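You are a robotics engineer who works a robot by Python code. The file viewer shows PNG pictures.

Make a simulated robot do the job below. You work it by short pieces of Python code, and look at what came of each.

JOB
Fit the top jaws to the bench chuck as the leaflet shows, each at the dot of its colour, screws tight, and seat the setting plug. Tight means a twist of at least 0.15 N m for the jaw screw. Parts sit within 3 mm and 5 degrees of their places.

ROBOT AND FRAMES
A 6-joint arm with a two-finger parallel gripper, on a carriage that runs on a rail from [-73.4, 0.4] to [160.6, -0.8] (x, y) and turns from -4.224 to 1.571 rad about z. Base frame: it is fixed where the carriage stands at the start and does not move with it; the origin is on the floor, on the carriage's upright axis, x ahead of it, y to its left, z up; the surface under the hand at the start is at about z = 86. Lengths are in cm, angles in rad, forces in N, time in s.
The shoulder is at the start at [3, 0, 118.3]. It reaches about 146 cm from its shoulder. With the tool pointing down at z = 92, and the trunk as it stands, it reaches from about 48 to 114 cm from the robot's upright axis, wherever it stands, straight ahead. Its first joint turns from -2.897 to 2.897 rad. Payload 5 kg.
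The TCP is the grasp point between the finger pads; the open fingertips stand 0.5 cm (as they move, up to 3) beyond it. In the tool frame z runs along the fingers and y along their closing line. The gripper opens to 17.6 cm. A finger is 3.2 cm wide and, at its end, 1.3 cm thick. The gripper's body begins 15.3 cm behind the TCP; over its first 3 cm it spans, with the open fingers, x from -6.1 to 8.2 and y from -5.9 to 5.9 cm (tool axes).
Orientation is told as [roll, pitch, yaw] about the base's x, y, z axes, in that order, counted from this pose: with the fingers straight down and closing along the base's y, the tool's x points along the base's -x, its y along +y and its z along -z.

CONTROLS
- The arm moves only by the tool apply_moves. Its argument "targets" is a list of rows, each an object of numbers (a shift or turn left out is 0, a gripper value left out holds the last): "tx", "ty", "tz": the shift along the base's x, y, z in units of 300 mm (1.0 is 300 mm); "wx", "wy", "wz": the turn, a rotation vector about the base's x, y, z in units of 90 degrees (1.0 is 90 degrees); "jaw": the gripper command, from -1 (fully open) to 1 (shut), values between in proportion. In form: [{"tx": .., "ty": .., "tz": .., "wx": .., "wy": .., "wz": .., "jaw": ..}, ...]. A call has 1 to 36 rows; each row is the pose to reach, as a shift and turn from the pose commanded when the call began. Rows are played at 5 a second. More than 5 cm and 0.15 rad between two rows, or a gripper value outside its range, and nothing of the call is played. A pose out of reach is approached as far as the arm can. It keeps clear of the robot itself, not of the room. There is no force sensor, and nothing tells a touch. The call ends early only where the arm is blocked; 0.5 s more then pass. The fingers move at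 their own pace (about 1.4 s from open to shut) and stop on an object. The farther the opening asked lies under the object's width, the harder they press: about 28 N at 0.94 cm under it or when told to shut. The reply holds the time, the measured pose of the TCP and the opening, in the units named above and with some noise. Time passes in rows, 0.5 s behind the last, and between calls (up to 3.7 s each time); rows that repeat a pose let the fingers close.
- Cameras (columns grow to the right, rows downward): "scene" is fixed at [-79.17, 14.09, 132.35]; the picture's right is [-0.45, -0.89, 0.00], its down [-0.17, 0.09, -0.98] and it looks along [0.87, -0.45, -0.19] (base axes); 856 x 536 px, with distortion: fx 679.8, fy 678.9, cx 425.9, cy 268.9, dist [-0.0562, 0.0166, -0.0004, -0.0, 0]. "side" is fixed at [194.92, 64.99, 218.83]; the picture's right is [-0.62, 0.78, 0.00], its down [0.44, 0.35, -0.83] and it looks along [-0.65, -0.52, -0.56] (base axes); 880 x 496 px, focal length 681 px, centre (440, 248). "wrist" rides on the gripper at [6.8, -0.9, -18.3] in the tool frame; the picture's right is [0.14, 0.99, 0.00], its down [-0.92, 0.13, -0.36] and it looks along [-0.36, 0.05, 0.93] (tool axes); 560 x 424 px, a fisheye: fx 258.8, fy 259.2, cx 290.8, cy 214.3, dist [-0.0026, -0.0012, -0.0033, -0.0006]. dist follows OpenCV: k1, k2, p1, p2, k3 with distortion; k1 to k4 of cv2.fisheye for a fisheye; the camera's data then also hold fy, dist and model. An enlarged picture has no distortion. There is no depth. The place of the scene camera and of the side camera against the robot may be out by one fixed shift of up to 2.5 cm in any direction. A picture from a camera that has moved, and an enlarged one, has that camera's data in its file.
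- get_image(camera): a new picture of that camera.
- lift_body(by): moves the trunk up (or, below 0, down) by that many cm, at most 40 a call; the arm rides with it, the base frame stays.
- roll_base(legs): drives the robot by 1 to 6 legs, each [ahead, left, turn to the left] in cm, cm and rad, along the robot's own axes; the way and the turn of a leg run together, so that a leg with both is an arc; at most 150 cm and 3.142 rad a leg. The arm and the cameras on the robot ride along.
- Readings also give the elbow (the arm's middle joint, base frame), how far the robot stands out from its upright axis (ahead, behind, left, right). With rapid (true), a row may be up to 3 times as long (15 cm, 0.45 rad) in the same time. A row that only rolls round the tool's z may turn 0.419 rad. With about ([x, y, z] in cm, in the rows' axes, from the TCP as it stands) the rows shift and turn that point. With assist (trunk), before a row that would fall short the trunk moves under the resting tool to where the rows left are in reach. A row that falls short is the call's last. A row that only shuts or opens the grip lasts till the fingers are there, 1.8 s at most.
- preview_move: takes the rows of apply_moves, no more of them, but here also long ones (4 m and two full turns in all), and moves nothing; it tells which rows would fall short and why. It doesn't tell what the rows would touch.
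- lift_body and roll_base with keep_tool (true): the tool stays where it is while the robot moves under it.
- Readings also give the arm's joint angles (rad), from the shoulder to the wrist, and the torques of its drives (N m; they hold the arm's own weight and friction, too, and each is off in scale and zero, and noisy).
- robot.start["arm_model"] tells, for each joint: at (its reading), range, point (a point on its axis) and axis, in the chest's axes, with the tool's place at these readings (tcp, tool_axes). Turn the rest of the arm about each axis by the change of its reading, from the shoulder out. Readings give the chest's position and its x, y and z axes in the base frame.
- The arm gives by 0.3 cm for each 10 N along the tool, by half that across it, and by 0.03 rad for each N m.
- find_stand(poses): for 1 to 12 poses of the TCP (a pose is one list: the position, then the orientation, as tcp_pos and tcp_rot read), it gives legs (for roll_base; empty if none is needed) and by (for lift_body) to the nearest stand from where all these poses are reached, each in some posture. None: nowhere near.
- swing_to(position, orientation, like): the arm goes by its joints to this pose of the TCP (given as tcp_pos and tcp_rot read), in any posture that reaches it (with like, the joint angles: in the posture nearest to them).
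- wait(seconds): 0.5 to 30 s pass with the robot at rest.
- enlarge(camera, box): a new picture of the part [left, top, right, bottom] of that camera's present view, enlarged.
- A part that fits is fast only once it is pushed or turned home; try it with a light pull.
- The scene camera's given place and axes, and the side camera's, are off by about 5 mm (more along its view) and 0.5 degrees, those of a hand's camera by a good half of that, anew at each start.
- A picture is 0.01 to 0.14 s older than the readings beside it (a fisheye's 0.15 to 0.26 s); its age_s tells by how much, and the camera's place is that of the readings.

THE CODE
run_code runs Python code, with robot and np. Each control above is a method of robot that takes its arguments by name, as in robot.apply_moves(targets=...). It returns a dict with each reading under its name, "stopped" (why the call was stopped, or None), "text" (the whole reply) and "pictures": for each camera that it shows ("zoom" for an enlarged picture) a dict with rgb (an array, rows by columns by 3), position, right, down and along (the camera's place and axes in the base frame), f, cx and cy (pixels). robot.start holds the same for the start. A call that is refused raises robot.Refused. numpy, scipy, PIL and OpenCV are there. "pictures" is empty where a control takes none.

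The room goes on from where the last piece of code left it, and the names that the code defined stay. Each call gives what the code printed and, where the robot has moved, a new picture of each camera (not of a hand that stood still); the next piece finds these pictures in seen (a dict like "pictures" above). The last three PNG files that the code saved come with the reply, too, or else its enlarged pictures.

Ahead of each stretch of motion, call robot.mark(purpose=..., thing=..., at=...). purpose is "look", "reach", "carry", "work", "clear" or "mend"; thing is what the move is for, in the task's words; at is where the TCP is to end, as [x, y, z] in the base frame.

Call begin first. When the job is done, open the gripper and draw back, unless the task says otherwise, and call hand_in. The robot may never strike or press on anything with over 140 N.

Request:
begin()

```text
The code runs in /workdir/runs/start0.
t: 0.0
tcp_pos: [67.13, -48.63, 116.04]
tcp_rot: [-0.001, -0.001, 0.0]
grip_width: 17.61
joint angles: [0.648, 0.564, 0.0, 1.576, 0.0, 1.002, -0.648]
joint torques: [3.9, -40.59, -4.18, -18.17, 0.07, -0.41, 0.86]
elbow: [33.57, -23.29, 171.1]
trunk travel left (down, up): [-15.0, 20.0]
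robot x, y, heading: [0.09, -0.07, -0.005]
stands out: [183.7, 96.4, 31.7, 60.6]
chest position: [-0.0, -0.06, 118.37]
chest axes: [[1.0, 0.0, 0.0], [0.0, 1.0, 0.0], [0.0, 0.0, 1.0]]
at 0 s; pictures: scene, wrist, side
```

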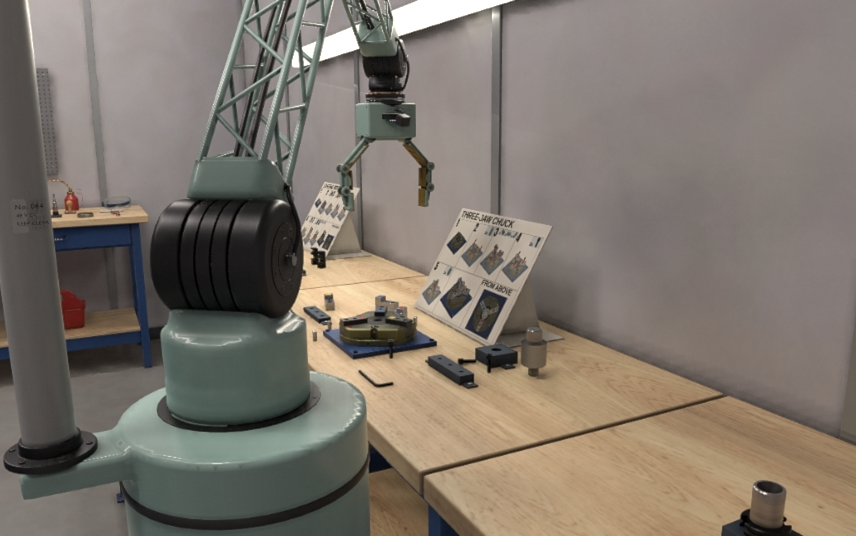

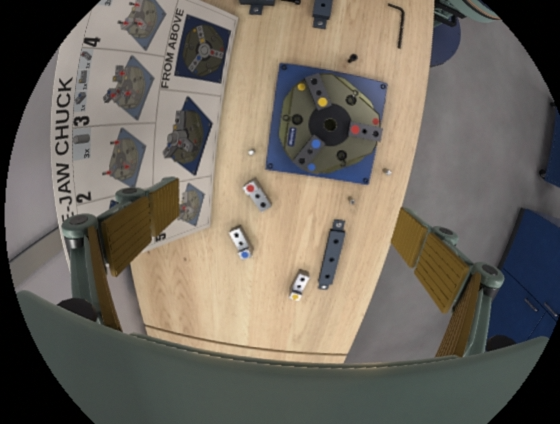

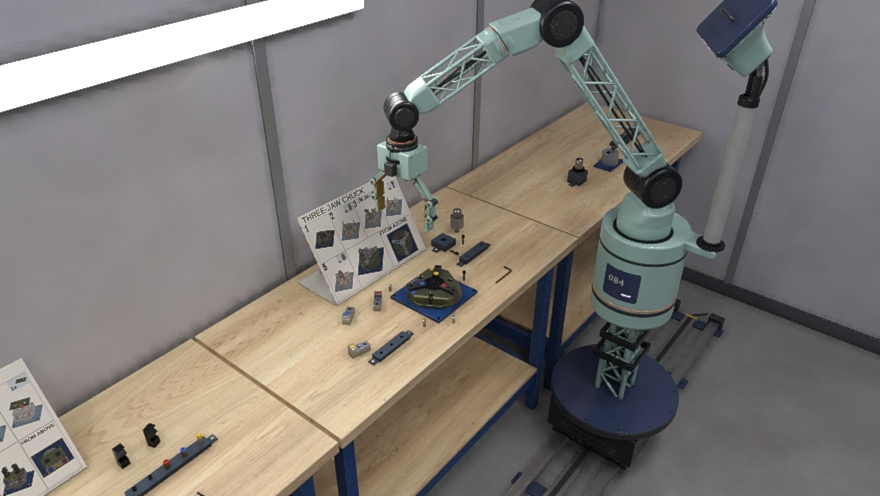

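```python
import numpy as np, cv2, json
from PIL import Image
print(robot.start.keys())
for k,v in robot.start.items():
    if k not in('pictures','text'): print(k,v)
for c,p in robot.start['pictures'].items():
    print(c,{k:(v if k!='rgb' else v.shape) for k,v in p.items()})
r=robot.enlarge(camera='scene',box=[410,200,570,350])
p=r['pictures']['zoom']; print({k:(v if k!='rgb' else v.shape) for k,v in p.items()})
Image.fromarray(p['rgb']).save('a.png')
r=robot.enlarge(camera='side',box=[290,180,440,310])
Image.fromarray(r['pictures']['zoom']['rgb']).save('b.png')
r=robot.enlarge(camera='wrist',box=[50,0,250,260])
Image.fromarray(r['pictures']['zoom']['rgb']).save('c.png')
```

```text
dict_keys(['stopped', 'text', 't', 'tcp_pos', 'tcp_rot', 'grip_width', 'joint angles', 'joint torques', 'elbow', 'trunk travel left (down, up)', 'robot x, y, heading', 'stands out', 'chest position', 'chest axes', 'pictures', 'arm_model'])
stopped None
t 0.0
tcp_pos [67.13, -48.63, 116.04]
tcp_rot [-0.001, -0.001, 0.0]
grip_width 17.61
joint angles [0.648, 0.564, 0.0, 1.576, 0.0, 1.002, -0.648]
joint torques [3.9, -40.59, -4.18, -18.17, 0.07, -0.41, 0.86]
elbow [33.57, -23.29, 171.1]
trunk travel left (down, up) [-15.0, 20.0]
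robot x, y, heading [0.09, -0.07, -0.005]
stands out [183.7, 96.4, 31.7, 60.6]
chest position [-0.0, -0.06, 118.37]
chest axes [[1.0, 0.0, 0.0], [0.0, 1.0, 0.0], [0.0, 0.0, 1.0]]
arm_model {'at': [0.64822, 0.56304, 0.0, 1.57638, 0.0, 1.00199, -0.64822], 'range': [[-2.86234, 2.86234], [-1.46608, 2.05949], [0.0, 0.0], [0.03491, 2.56563], [-2.86234, 2.86234], [-2.00713, 2.00713], [-3.00197, 3.00197]], 'point': [[3.0, 0.0, -17.8], [3.0, 0.0, 0.0], [11.29, -6.28, 16.48], [33.67, -23.23, 52.53], [45.72, -32.35, 48.22], [67.2, -48.62, 30.99], [67.21, -48.62, 23.99]], 'axis': [[0.0, 0.0, -1.0], [0.6037, 0.7972, 0.0], [0.0, 0.0, 0.0], [0.6037, 0.7972, 0.0], [0.6717, -0.5087, -0.5385], [0.6037, 0.7972, 0.0], [0.0001, -0.0001, -1.0]], 'slides': [False, False, False, False, False, False, False], 'tcp': [67.21, -48.63, -2.31], 'tool_axes': [[-1.0, -0.0001, -0.0001], [-0.0001, 1.0, -0.0001], [0.0001, -0.0001, -1.0]]}
scene {'position': array([-79.17,  14.09, 132.35]), 'right': array([-0.4544, -0.8908,  0.    ]), 'down': array([-0.1724,  0.0879, -0.9811]), 'along': array([ 0.874 , -0.4458, -0.1935]), 'f': 679.8, 'cx': 425.9, 'cy': 268.9, 'fy': 678.9, 'dist': array([-0.0562,  0.0166, -0.0004, -0.    ,  0.    ]), 'model': 'radial', 'age_s': 0.142, 'rgb': (536, 856, 3)}
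wrist {'position': array([ 60.52, -49.44, 134.25]), 'right': array([-0.1388,  0.9903, -0.0016]), 'down': array([0.9227, 0.1299, 0.363 ]), 'along': array([ 0.3597,  0.0488, -0.9318]), 'f': 258.8, 'cx': 290.8, 'cy': 214.3, 'fy': 259.2, 'dist': array([-0.0026, -0.0012, -0.0033, -0.0006]), 'model': 'fisheye', 'age_s': 0.224, 'rgb': (424, 560, 3)}
side {'position': array([194.92,  64.99, 218.83]), 'right': array([-0.6207,  0.784 ,  0.    ]), 'down': array([ 0.436 ,  0.3452, -0.8311]), 'along': array([-0.6516, -0.5159, -0.5561]), 'f': 681.4, 'cx': 440.0, 'cy': 248.0, 'age_s': 0.11, 'rgb': (496, 880, 3)}
{'position': array([-79.17,  14.09, 132.35]), 'right': array([-0.4544, -0.8908,  0.    ]), 'down': array([-0.1724,  0.0879, -0.9811]), 'along': array([ 0.874 , -0.4458, -0.1935]), 'f': 2422.0, 'cx': 198.6, 'cy': 246.2, 'age_s': 0.142, 'rgb': (537, 856, 3)}
at 0 s; pictures: a.png, b.png, c.png
```

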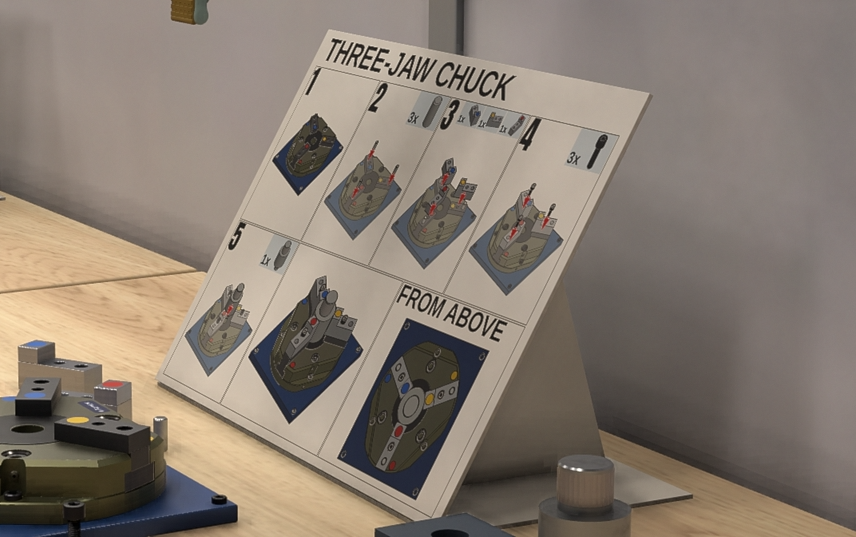

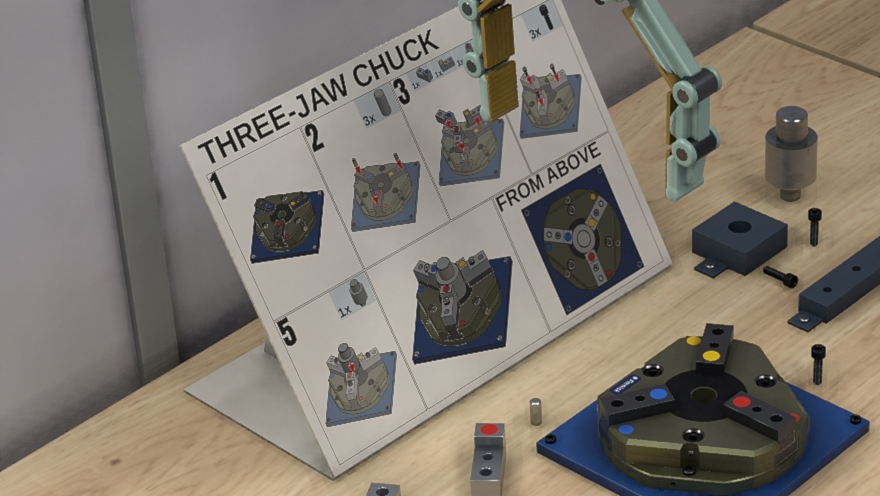

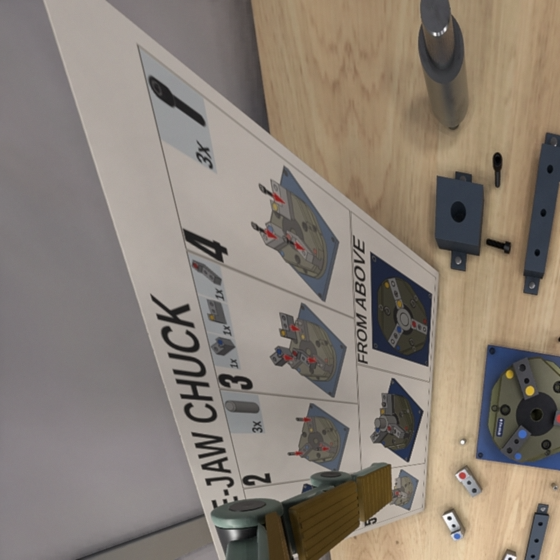

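```python
def Z(cam,box,name=None,scale=1):
    r=robot.enlarge(camera=cam,box=box)
    p=r['pictures']['zoom']
    if name:
        im=Image.fromarray(p['rgb'])
        if scale!=1: im=im.resize((int(im.width*scale),int(im.height*scale)),Image.LANCZOS)
        im.save(name)
    return p
Z('side',[335,195,410,250],'a.png',1.5)
Z('side',[345,215,425,285],'b.png',1.5)
Z('scene',[455,215,545,290],'c.png',1.5)
```

```text
at 0 s; pictures: a.png, b.png, c.png
```

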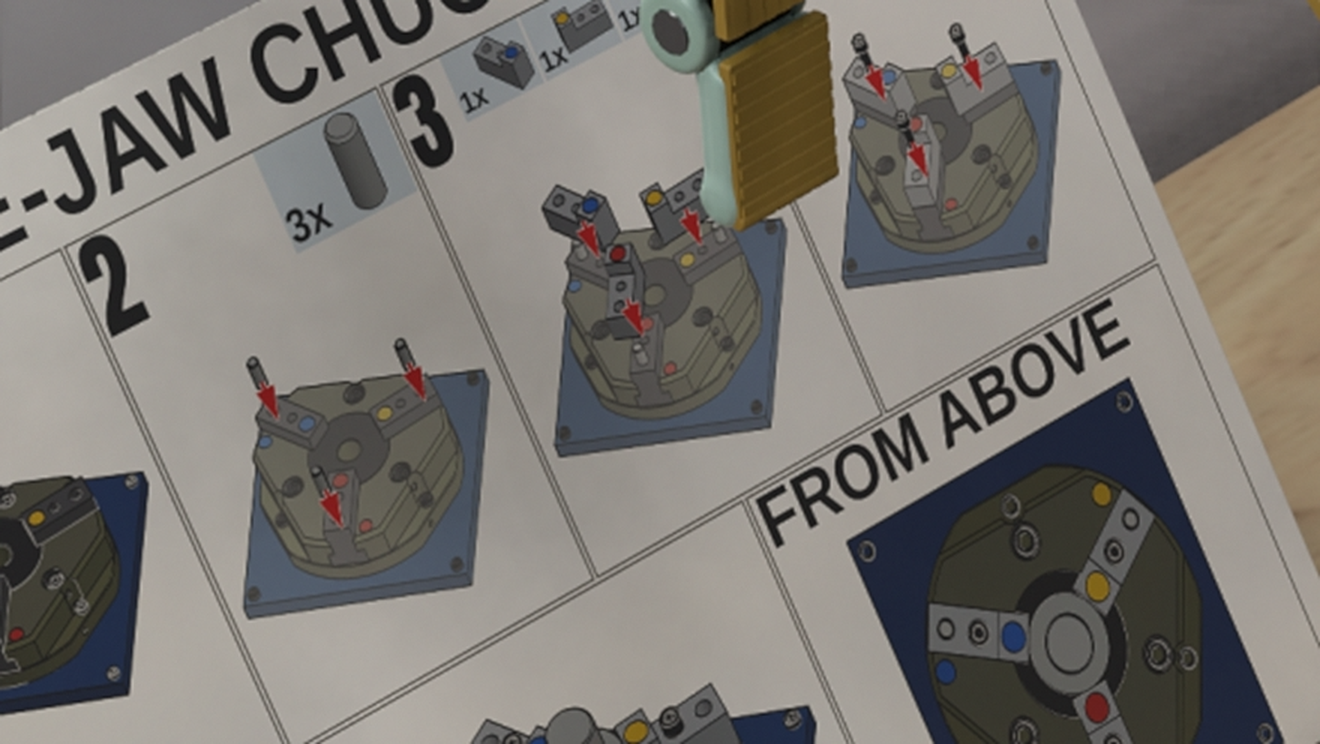

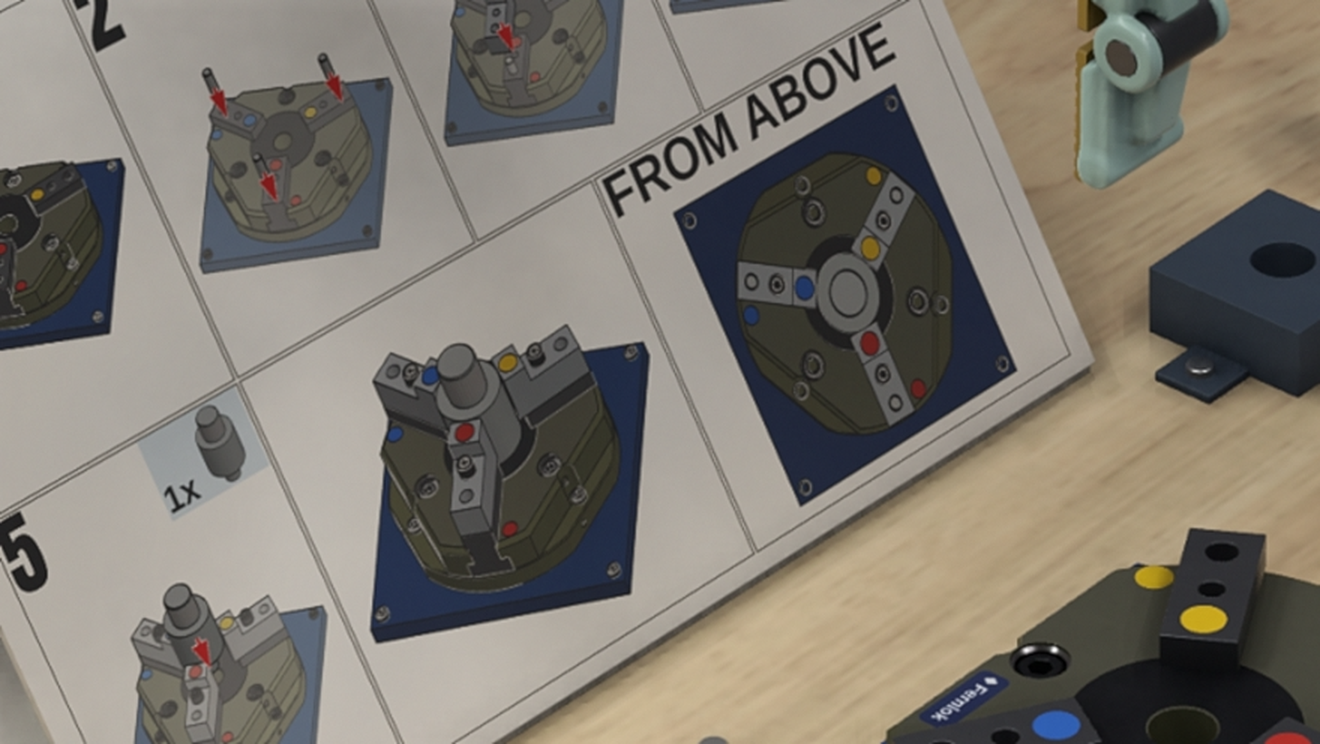

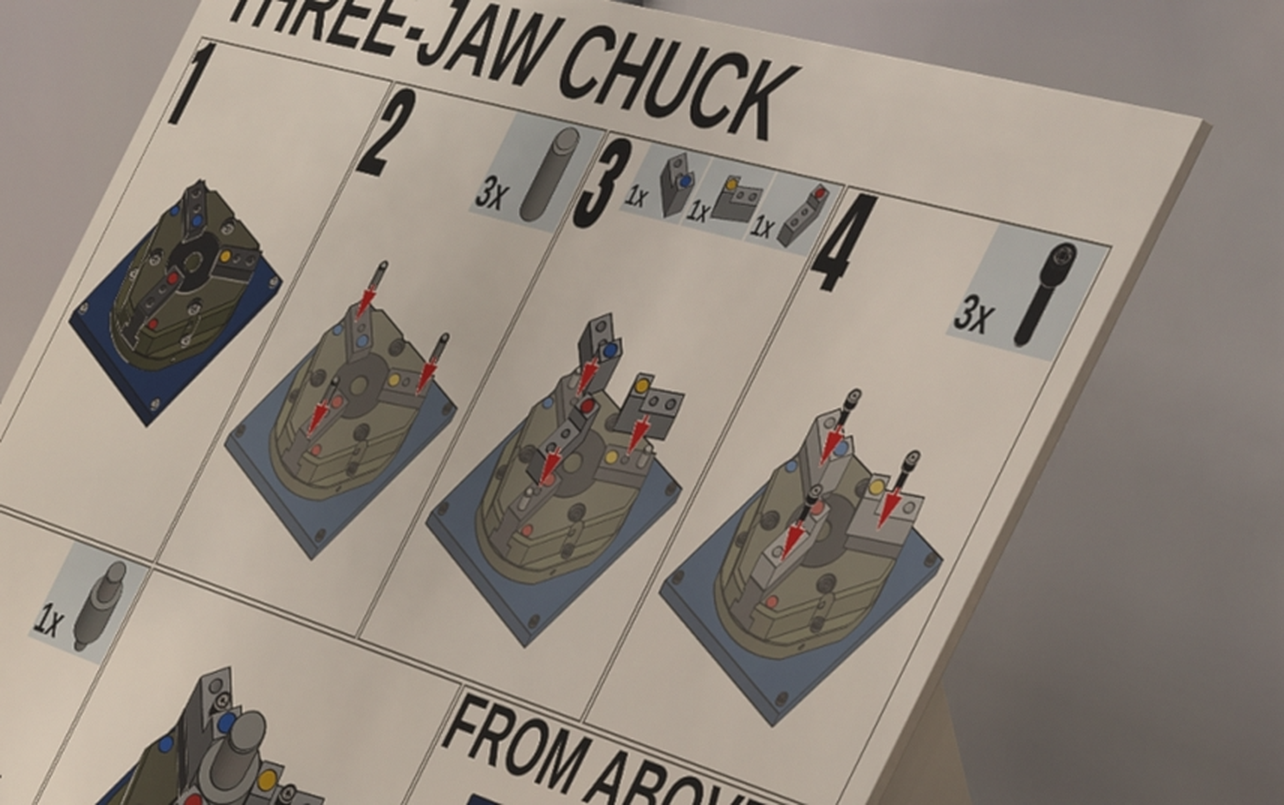

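```python
Z('side',[385,255,485,335],'a.png',1.5)
Z('side',[330,280,430,375],'b.png',1.5)
Z('side',[425,200,525,290],'c.png',1.5)
```

```text
at 0 s; pictures: a.png, b.png, c.png
```

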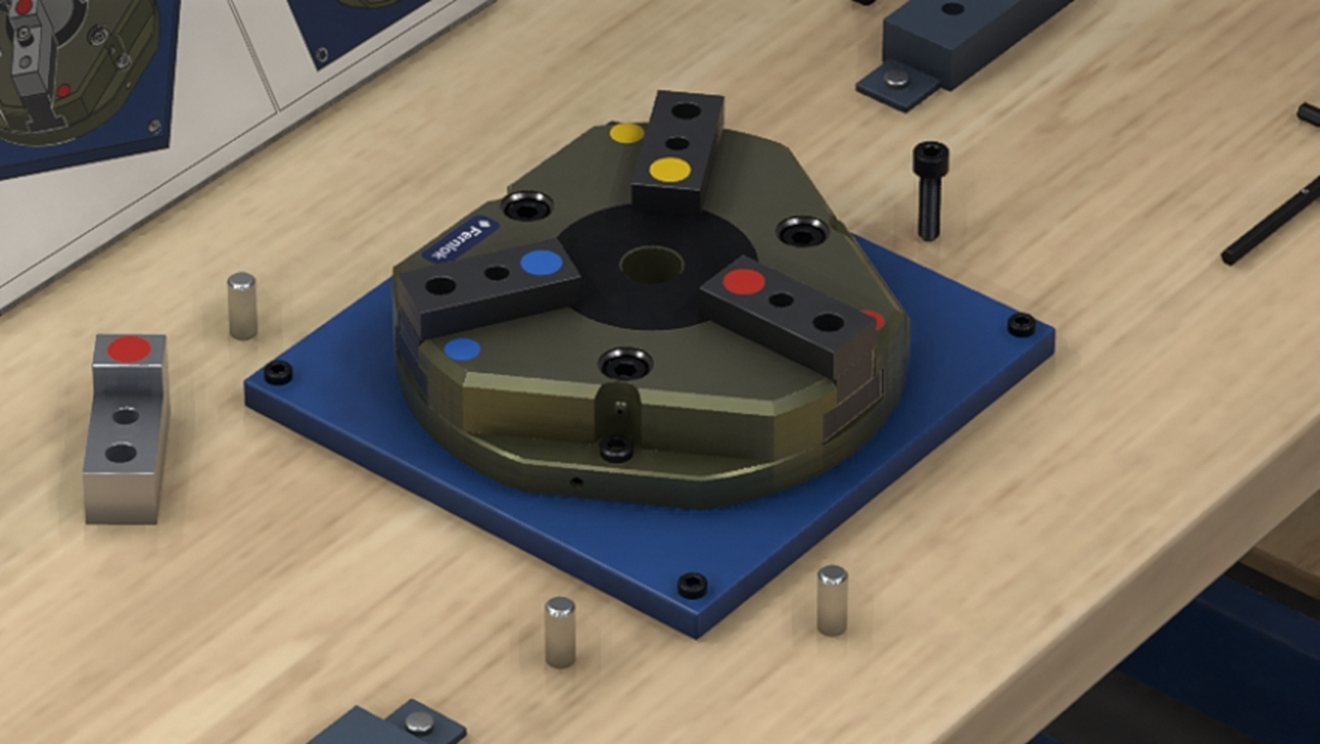

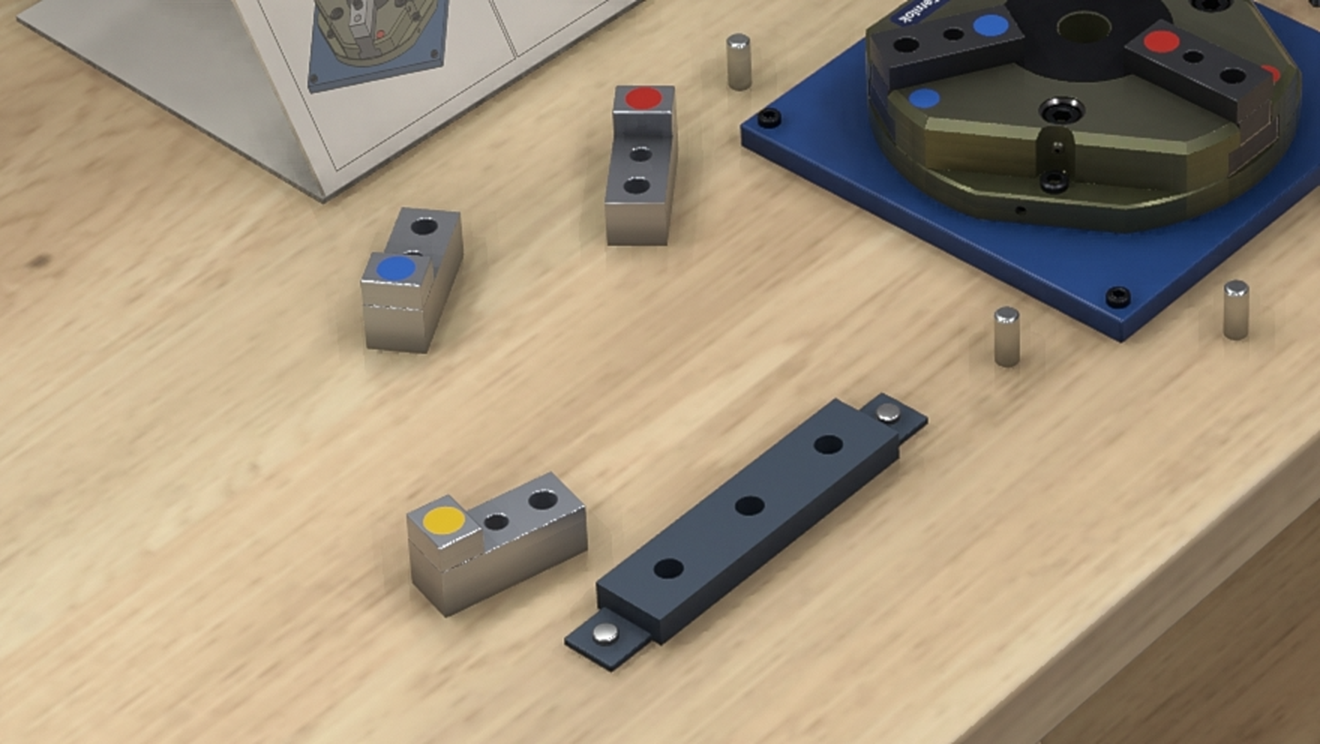

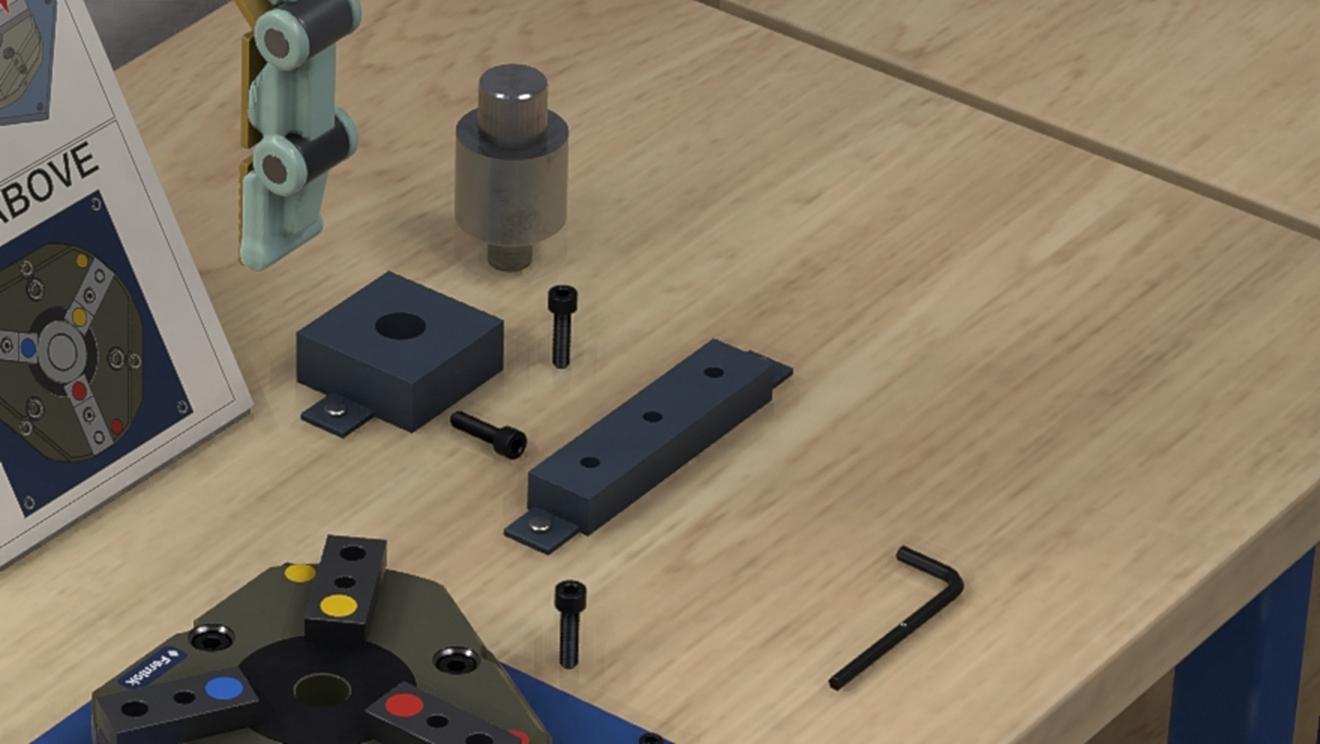

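```python
Z('scene',[300,280,440,370],'a.png',1.5)
Z('scene',[420,315,560,400],'b.png',1.5)
Z('scene',[340,330,440,400],'c.png',1.5)
```

```text
at 0 s; pictures: a.png, b.png, c.png
```

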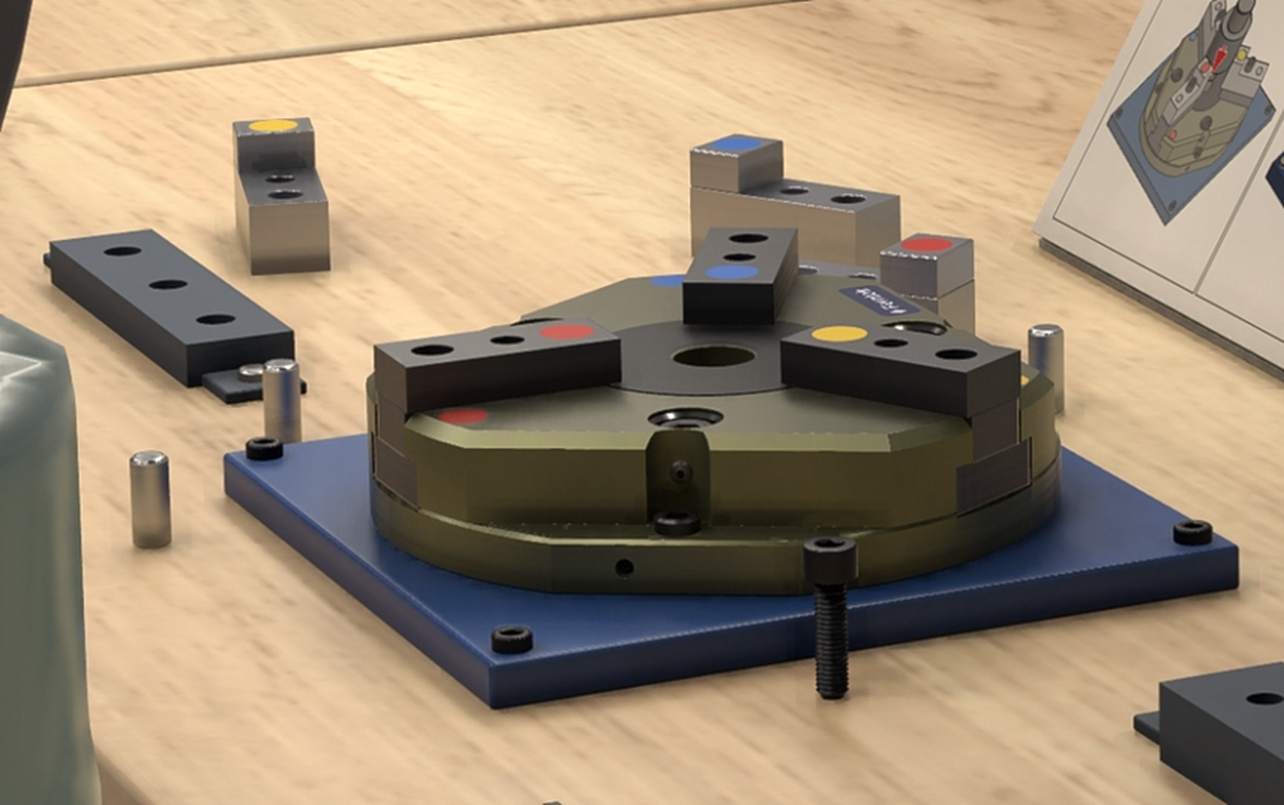

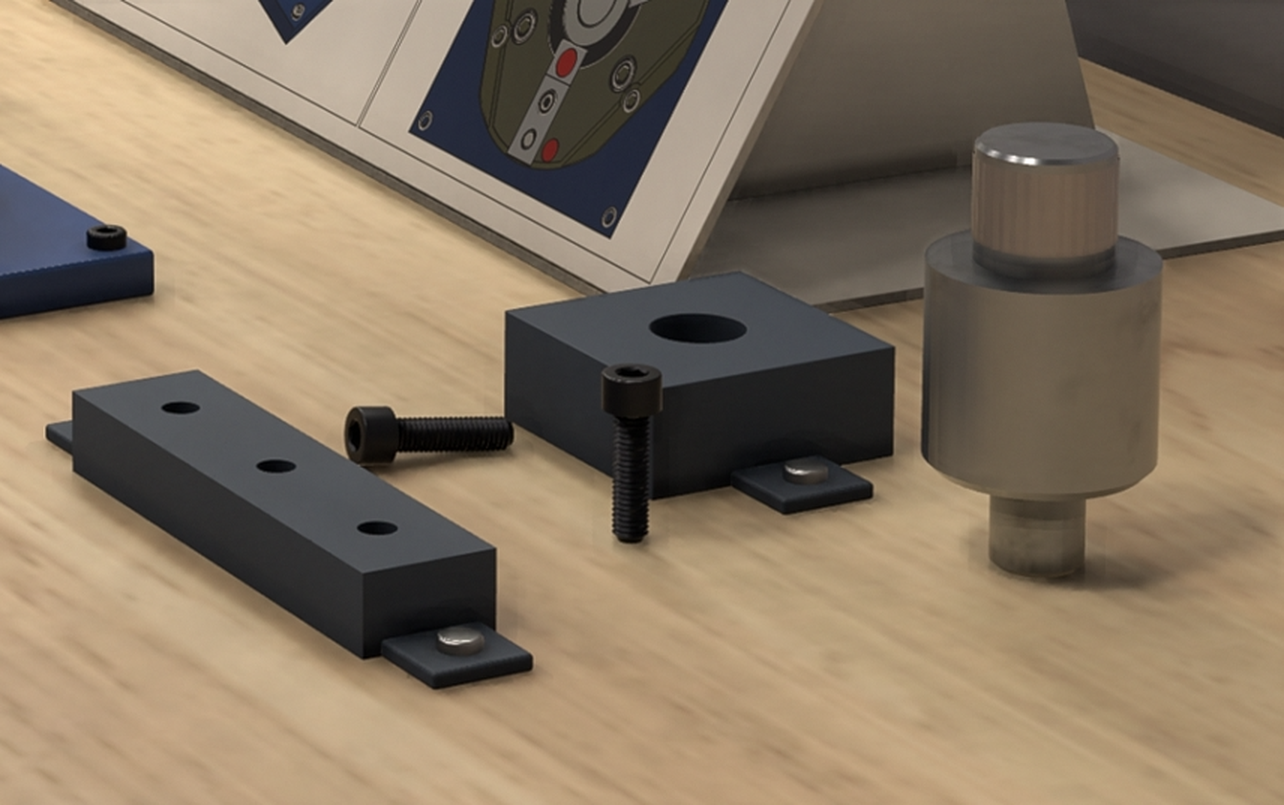

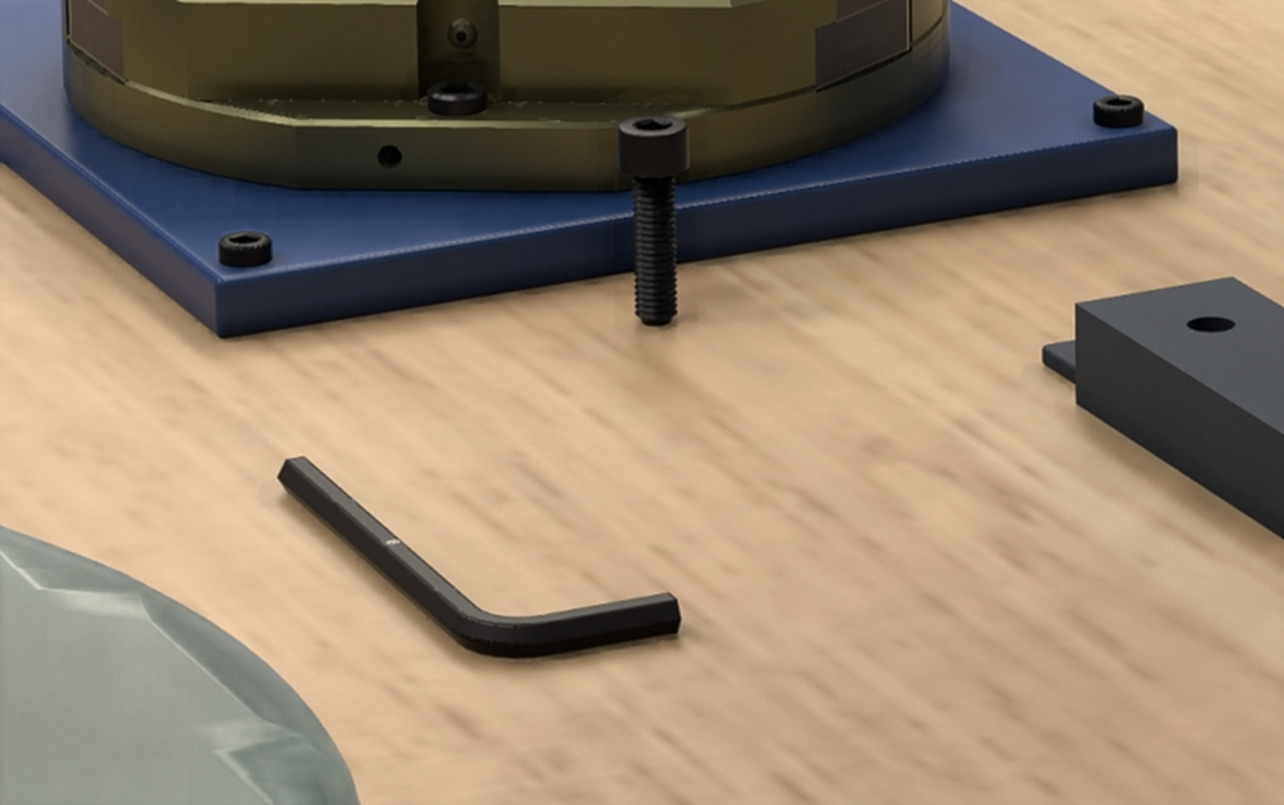

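```python
Z('wrist',[255,50,405,200],'a.png',2)
Z('wrist',[215,140,395,320],'b.png',2)
Z('wrist',[220,0,420,100],'c.png',2)
```

```text
at 0 s; pictures: a.png, b.png, c.png
```

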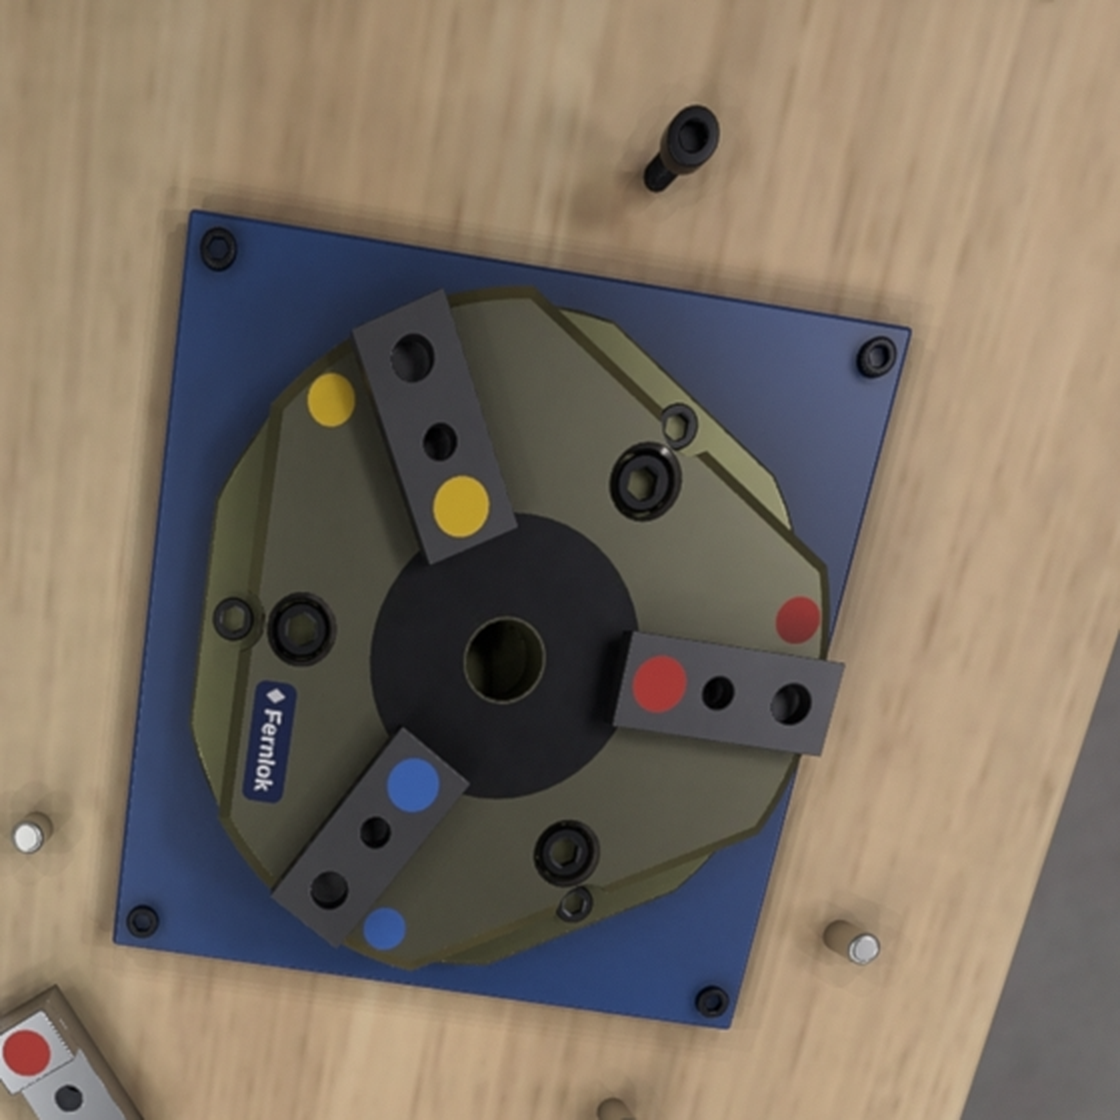

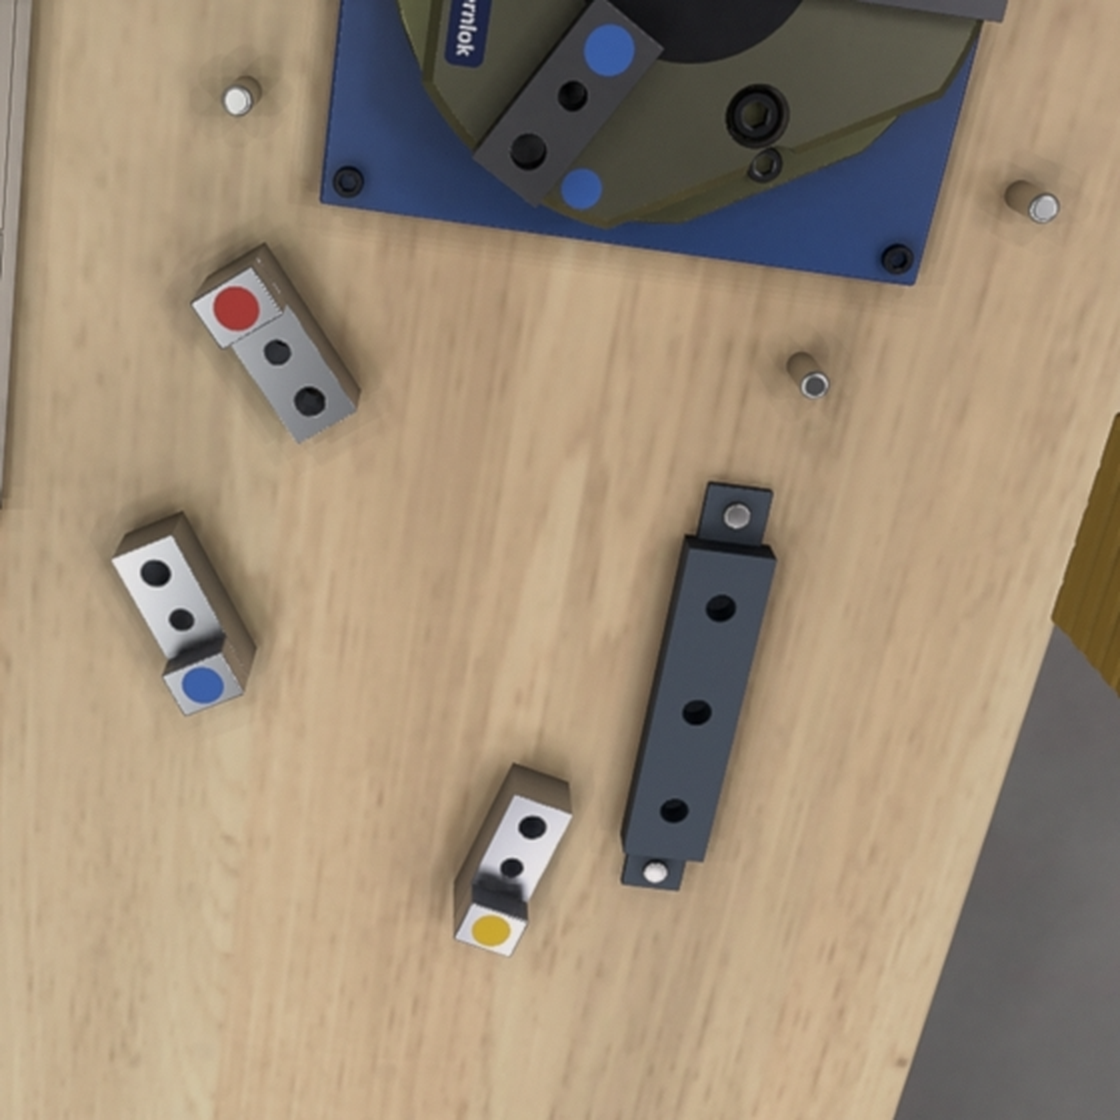

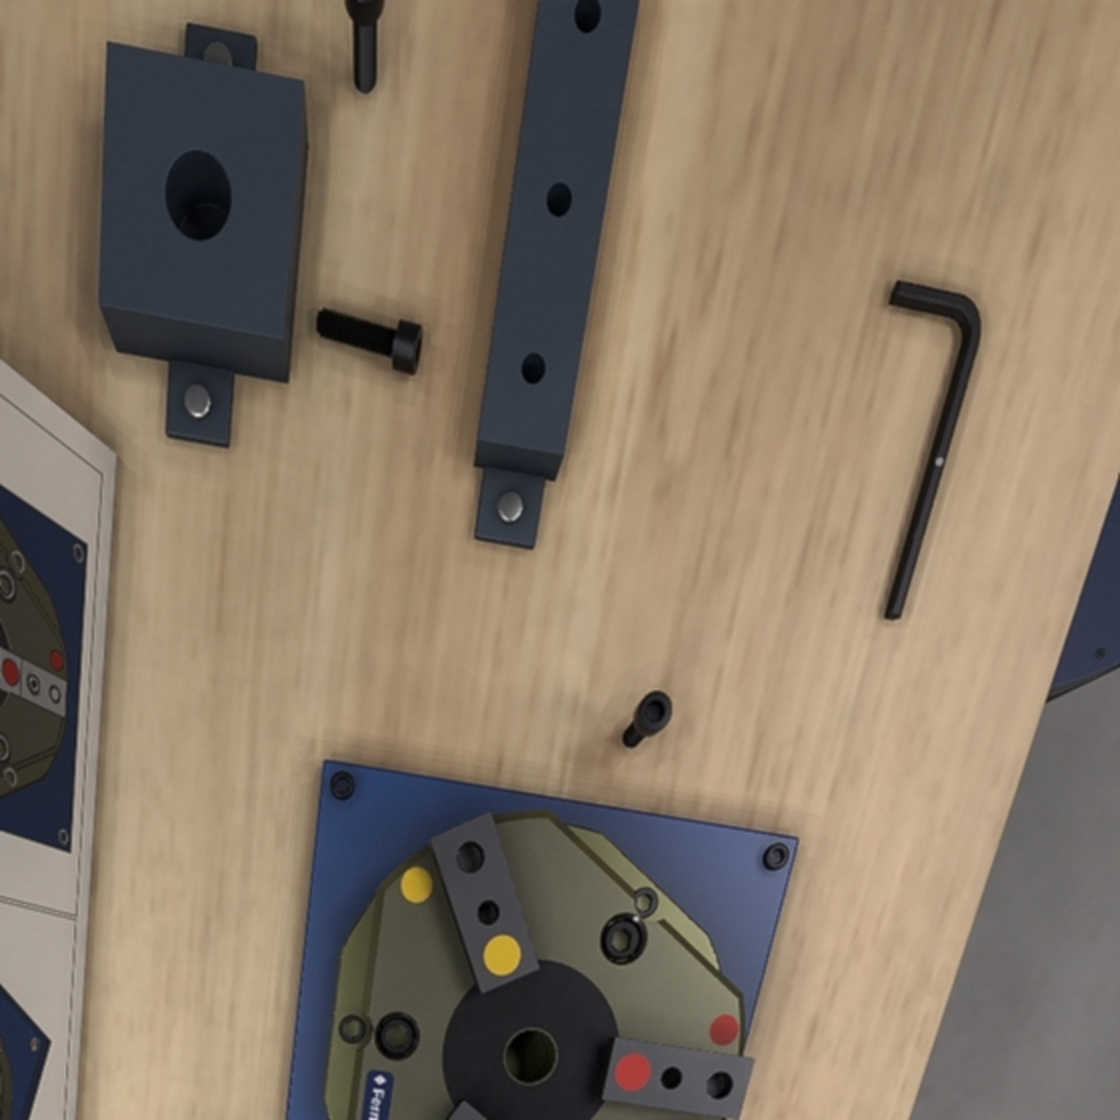

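```python
from scipy.spatial.transform import Rotation as Rot
from scipy.optimize import least_squares
from scipy import ndimage as ndi
np.set_printoptions(precision=3,suppress=True,linewidth=160)
def camR(p): return np.array([p['right'],p['down'],p['along']],float)
def proj(p,P):
    P=np.atleast_2d(np.array(P,float)); X=(P-p['position'])@camR(p).T
    f=p['f']; fy=p.get('fy',f); m=p.get('model')
    if m=='fisheye':
        r=np.hypot(X[:,0],X[:,1]); th=np.arctan2(r,X[:,2]); k=p['dist']
        td=th*(1+k[0]*th**2+k[1]*th**4+k[2]*th**6+k[3]*th**8)
        x=X[:,0]/np.maximum(r,1e-9)*td; y=X[:,1]/np.maximum(r,1e-9)*td
    else:
        x=X[:,0]/X[:,2]; y=X[:,1]/X[:,2]
        if m=='radial':
            k1,k2,p1,p2,k3=p['dist']; r2=x*x+y*y; s=1+k1*r2+k2*r2**2+k3*r2**3
            x,y=x*s+2*p1*x*y+p2*(r2+2*x*x), y*s+p1*(r2+2*y*y)+2*p2*x*y
    return np.c_[f*x+p['cx'],fy*y+p['cy']]
def ray(p,u,v):
    f=p['f']; fy=p.get('fy',f); m=p.get('model')
    x=(u-p['cx'])/f; y=(v-p['cy'])/fy
    if m=='fisheye':
        td=np.hypot(x,y); th=td; k=p['dist']
        for i in range(10): th=td/(1+k[0]*th**2+k[1]*th**4+k[2]*th**6+k[3]*th**8)
        d=np.array([x/td*np.sin(th),y/td*np.sin(th),np.cos(th)])
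    elif m=='radial':
        K=np.array([[f,0,p['cx']],[0,fy,p['cy']],[0,0,1]])
        q=cv2.undistortPoints(np.array([[[u,v]]],float),K,np.array(p['dist']))[0,0]; d=np.array([q[0],q[1],1])
    else: d=np.array([x,y,1])
    d=camR(p).T@d; return d/np.linalg.norm(d)
def onz(p,u,v,z):
    d=ray(p,u,v); return p['position']+d*(z-p['position'][2])/d[2]
def tri(obs):
    A=np.zeros((3,3)); b=np.zeros(3)
    for p,u,v in obs:
        d=ray(p,u,v); M=np.eye(3)-np.outer(d,d); A+=M; b+=M@p['position']
    X=np.linalg.solve(A,b)
    return X,[float(np.linalg.norm(np.cross(X-p['position'],ray(p,u,v)))) for p,u,v in obs]
S0=robot.start['pictures']
zw=Z('wrist',[255,50,405,200]); zs=Z('side',[385,255,485,335]); zc=Z('scene',[300,280,440,370])
for z in (zw,zs,zc): print({k:(v if k!='rgb' else v.shape) for k,v in z.items()})
pts={'Y':((461,506),(670,169),(839,333)),'R':((659,684),(743,281),(566,331)),'B':((413,784),(541,262),(732,272)),'C':((504,659),(652,264),(714,355))}
for k,(a,b,c) in pts.items():
    o=[(zw,a[0]/2,a[1]/2),(zs,b[0]/1.5,b[1]/1.5),(zc,c[0]/1.5,c[1]/1.5)]
    print(k,tri(o),tri(o[1:]))
r=robot.wait if False else None
```

```text
{'position': array([ 60.52, -49.44, 134.25]), 'right': array([-0.139,  0.99 , -0.002]), 'down': array([0.923, 0.13 , 0.363]), 'along': array([ 0.36 ,  0.049, -0.932]), 'f': 749.7, 'cx': 131.0, 'cy': 601.6, 'age_s': 0.224, 'rgb': (560, 560, 3)}
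{'position': array([194.92,  64.99, 218.83]), 'right': array([-0.621,  0.784,  0.   ]), 'down': array([ 0.436,  0.345, -0.831]), 'along': array([-0.652, -0.516, -0.556]), 'f': 4224.5, 'cx': 471.0, 'cy': -43.4, 'age_s': 0.11, 'rgb': (496, 880, 3)}
{'position': array([-79.17,  14.09, 132.35]), 'right': array([-0.454, -0.891,  0.   ]), 'down': array([-0.172,  0.088, -0.981]), 'along': array([ 0.874, -0.446, -0.194]), 'f': 4032.9, 'cx': 760.6, 'cy': -66.2, 'age_s': 0.142, 'rgb': (537, 856, 3)}
Y (array([ 57.071, -45.647,  91.509]), [0.855709558693528, 0.5237260999797256, 1.0828292650613973]) (array([ 56.996, -46.234,  91.298]), [0.6802868797805504, 0.6802868797805475])
R (array([ 60.633, -39.636,  91.586]), [0.8967434404603041, 0.5139155175539915, 1.0429557360998036]) (array([ 60.552, -40.238,  91.291]), [0.6173721835619791, 0.6173721835619734])
B (array([ 64.044, -45.668,  91.536]), [0.8661254360600411, 0.4697199898539698, 1.084223597774774]) (array([ 63.907, -46.263,  91.308]), [0.6525079902777292, 0.6525079902777433])
C (array([ 60.56 , -43.658,  90.382]), [0.8695648170015611, 0.5025445031811124, 1.0777407623773165]) (array([ 60.461, -44.252,  90.139]), [0.6585390328564787, 0.6585390328564722])
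at 0 s; pictures: 017_zoom.png, 018_zoom.png, 019_zoom.png
```

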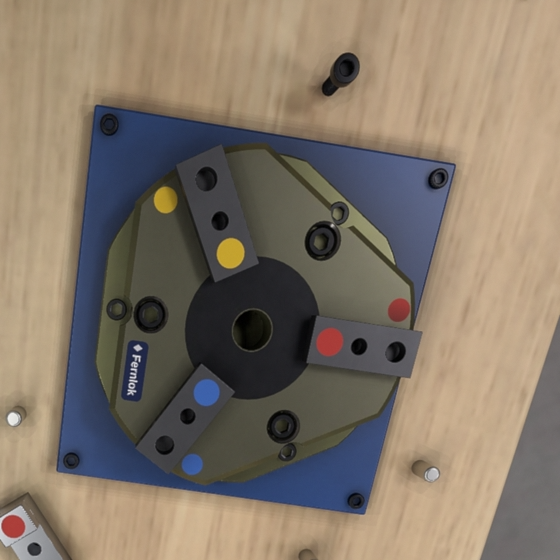

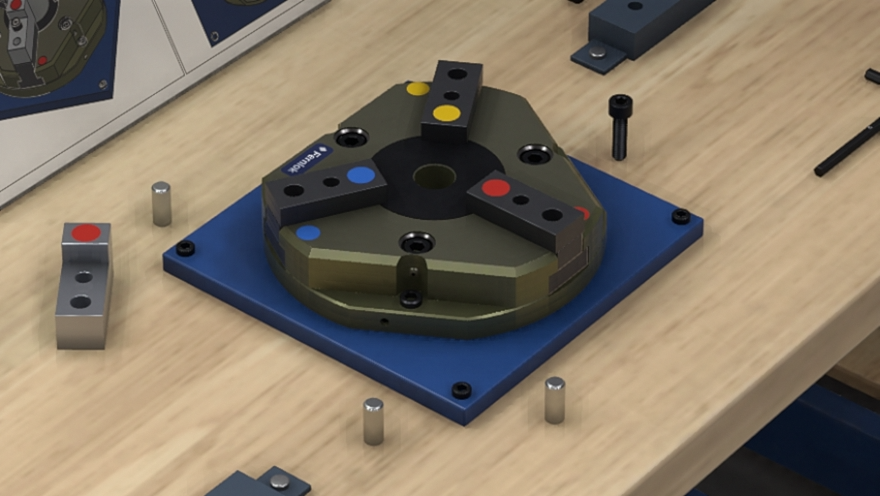

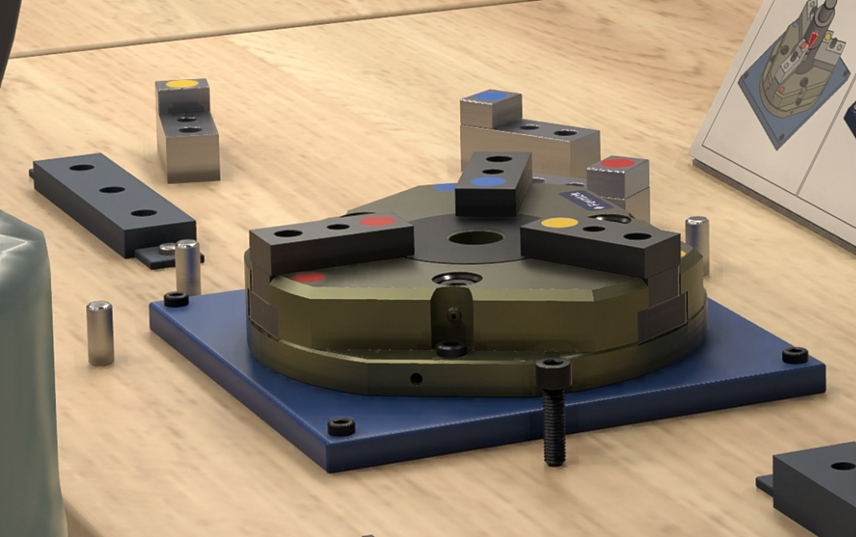

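```python
r=robot.get_image(camera='wrist'); print(r.keys()); print(r['text'])
L=[]
for i in range(8):
    r=robot.get_image(camera='wrist'); p=r['pictures']['wrist']
    print(repr(list(p['position'])),list(p['right']),list(p['down']),r.get('tcp_pos'),r.get('tcp_rot'))
for b in ([255,50,405,200],[290,90,360,160],[290,90,383,160],[300,100,340,140]):
    z=Z('wrist',b); print(b,z['f'],z['cx'],z['cy'],z['rgb'].shape,list(z['along']))
Image.fromarray(z['rgb']).save('a.png')
import inspect
print([m for m in dir(robot) if not m.startswith('_')])
```

```text
dict_keys(['stopped', 'text', 'taken', 'pictures'])
taken
[np.float64(60.52), np.float64(-49.44), np.float64(134.25)] [np.float64(-0.1388), np.float64(0.9903), np.float64(-0.0016)] [np.float64(0.9227), np.float64(0.1299), np.float64(0.363)] None None
[np.float64(60.52), np.float64(-49.44), np.float64(134.25)] [np.float64(-0.1388), np.float64(0.9903), np.float64(-0.0016)] [np.float64(0.9227), np.float64(0.1299), np.float64(0.363)] None None
[np.float64(60.52), np.float64(-49.44), np.float64(134.25)] [np.float64(-0.1388), np.float64(0.9903), np.float64(-0.0016)] [np.float64(0.9227), np.float64(0.1299), np.float64(0.363)] None None
[np.float64(60.52), np.float64(-49.44), np.float64(134.25)] [np.float64(-0.1388), np.float64(0.9903), np.float64(-0.0016)] [np.float64(0.9227), np.float64(0.1299), np.float64(0.363)] None None
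[np.float64(60.52), np.float64(-49.44), np.float64(134.25)] [np.float64(-0.1388), np.float64(0.9903), np.float64(-0.0016)] [np.float64(0.9227), np.float64(0.1299), np.float64(0.363)] None None
[np.float64(60.52), np.float64(-49.44), np.float64(134.25)] [np.float64(-0.1388), np.float64(0.9903), np.float64(-0.0016)] [np.float64(0.9227), np.float64(0.1299), np.float64(0.363)] None None
[np.float64(60.52), np.float64(-49.44), np.float64(134.25)] [np.float64(-0.1388), np.float64(0.9903), np.float64(-0.0016)] [np.float64(0.9227), np.float64(0.1299), np.float64(0.363)] None None
[np.float64(60.52), np.float64(-49.44), np.float64(134.25)] [np.float64(-0.1388), np.float64(0.9903), np.float64(-0.0016)] [np.float64(0.9227), np.float64(0.1299), np.float64(0.363)] None None
[255, 50, 405, 200] 749.7 131.0 601.6 (560, 560, 3) [np.float64(0.3597), np.float64(0.0488), np.float64(-0.9318)]
[290, 90, 360, 160] 1735.4 24.2 928.4 (560, 560, 3) [np.float64(0.3597), np.float64(0.0488), np.float64(-0.9318)]
[290, 90, 383, 160] 1365.8 4.7 798.4 (560, 560, 3) [np.float64(0.3597), np.float64(0.0488), np.float64(-0.9318)]
[300, 100, 340, 140] 2089.1 26.0 1087.8 (560, 560, 3) [np.float64(0.3597), np.float64(0.0488), np.float64(-0.9318)]
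['Refused', 'start']
at 0 s; pictures: a.png
```

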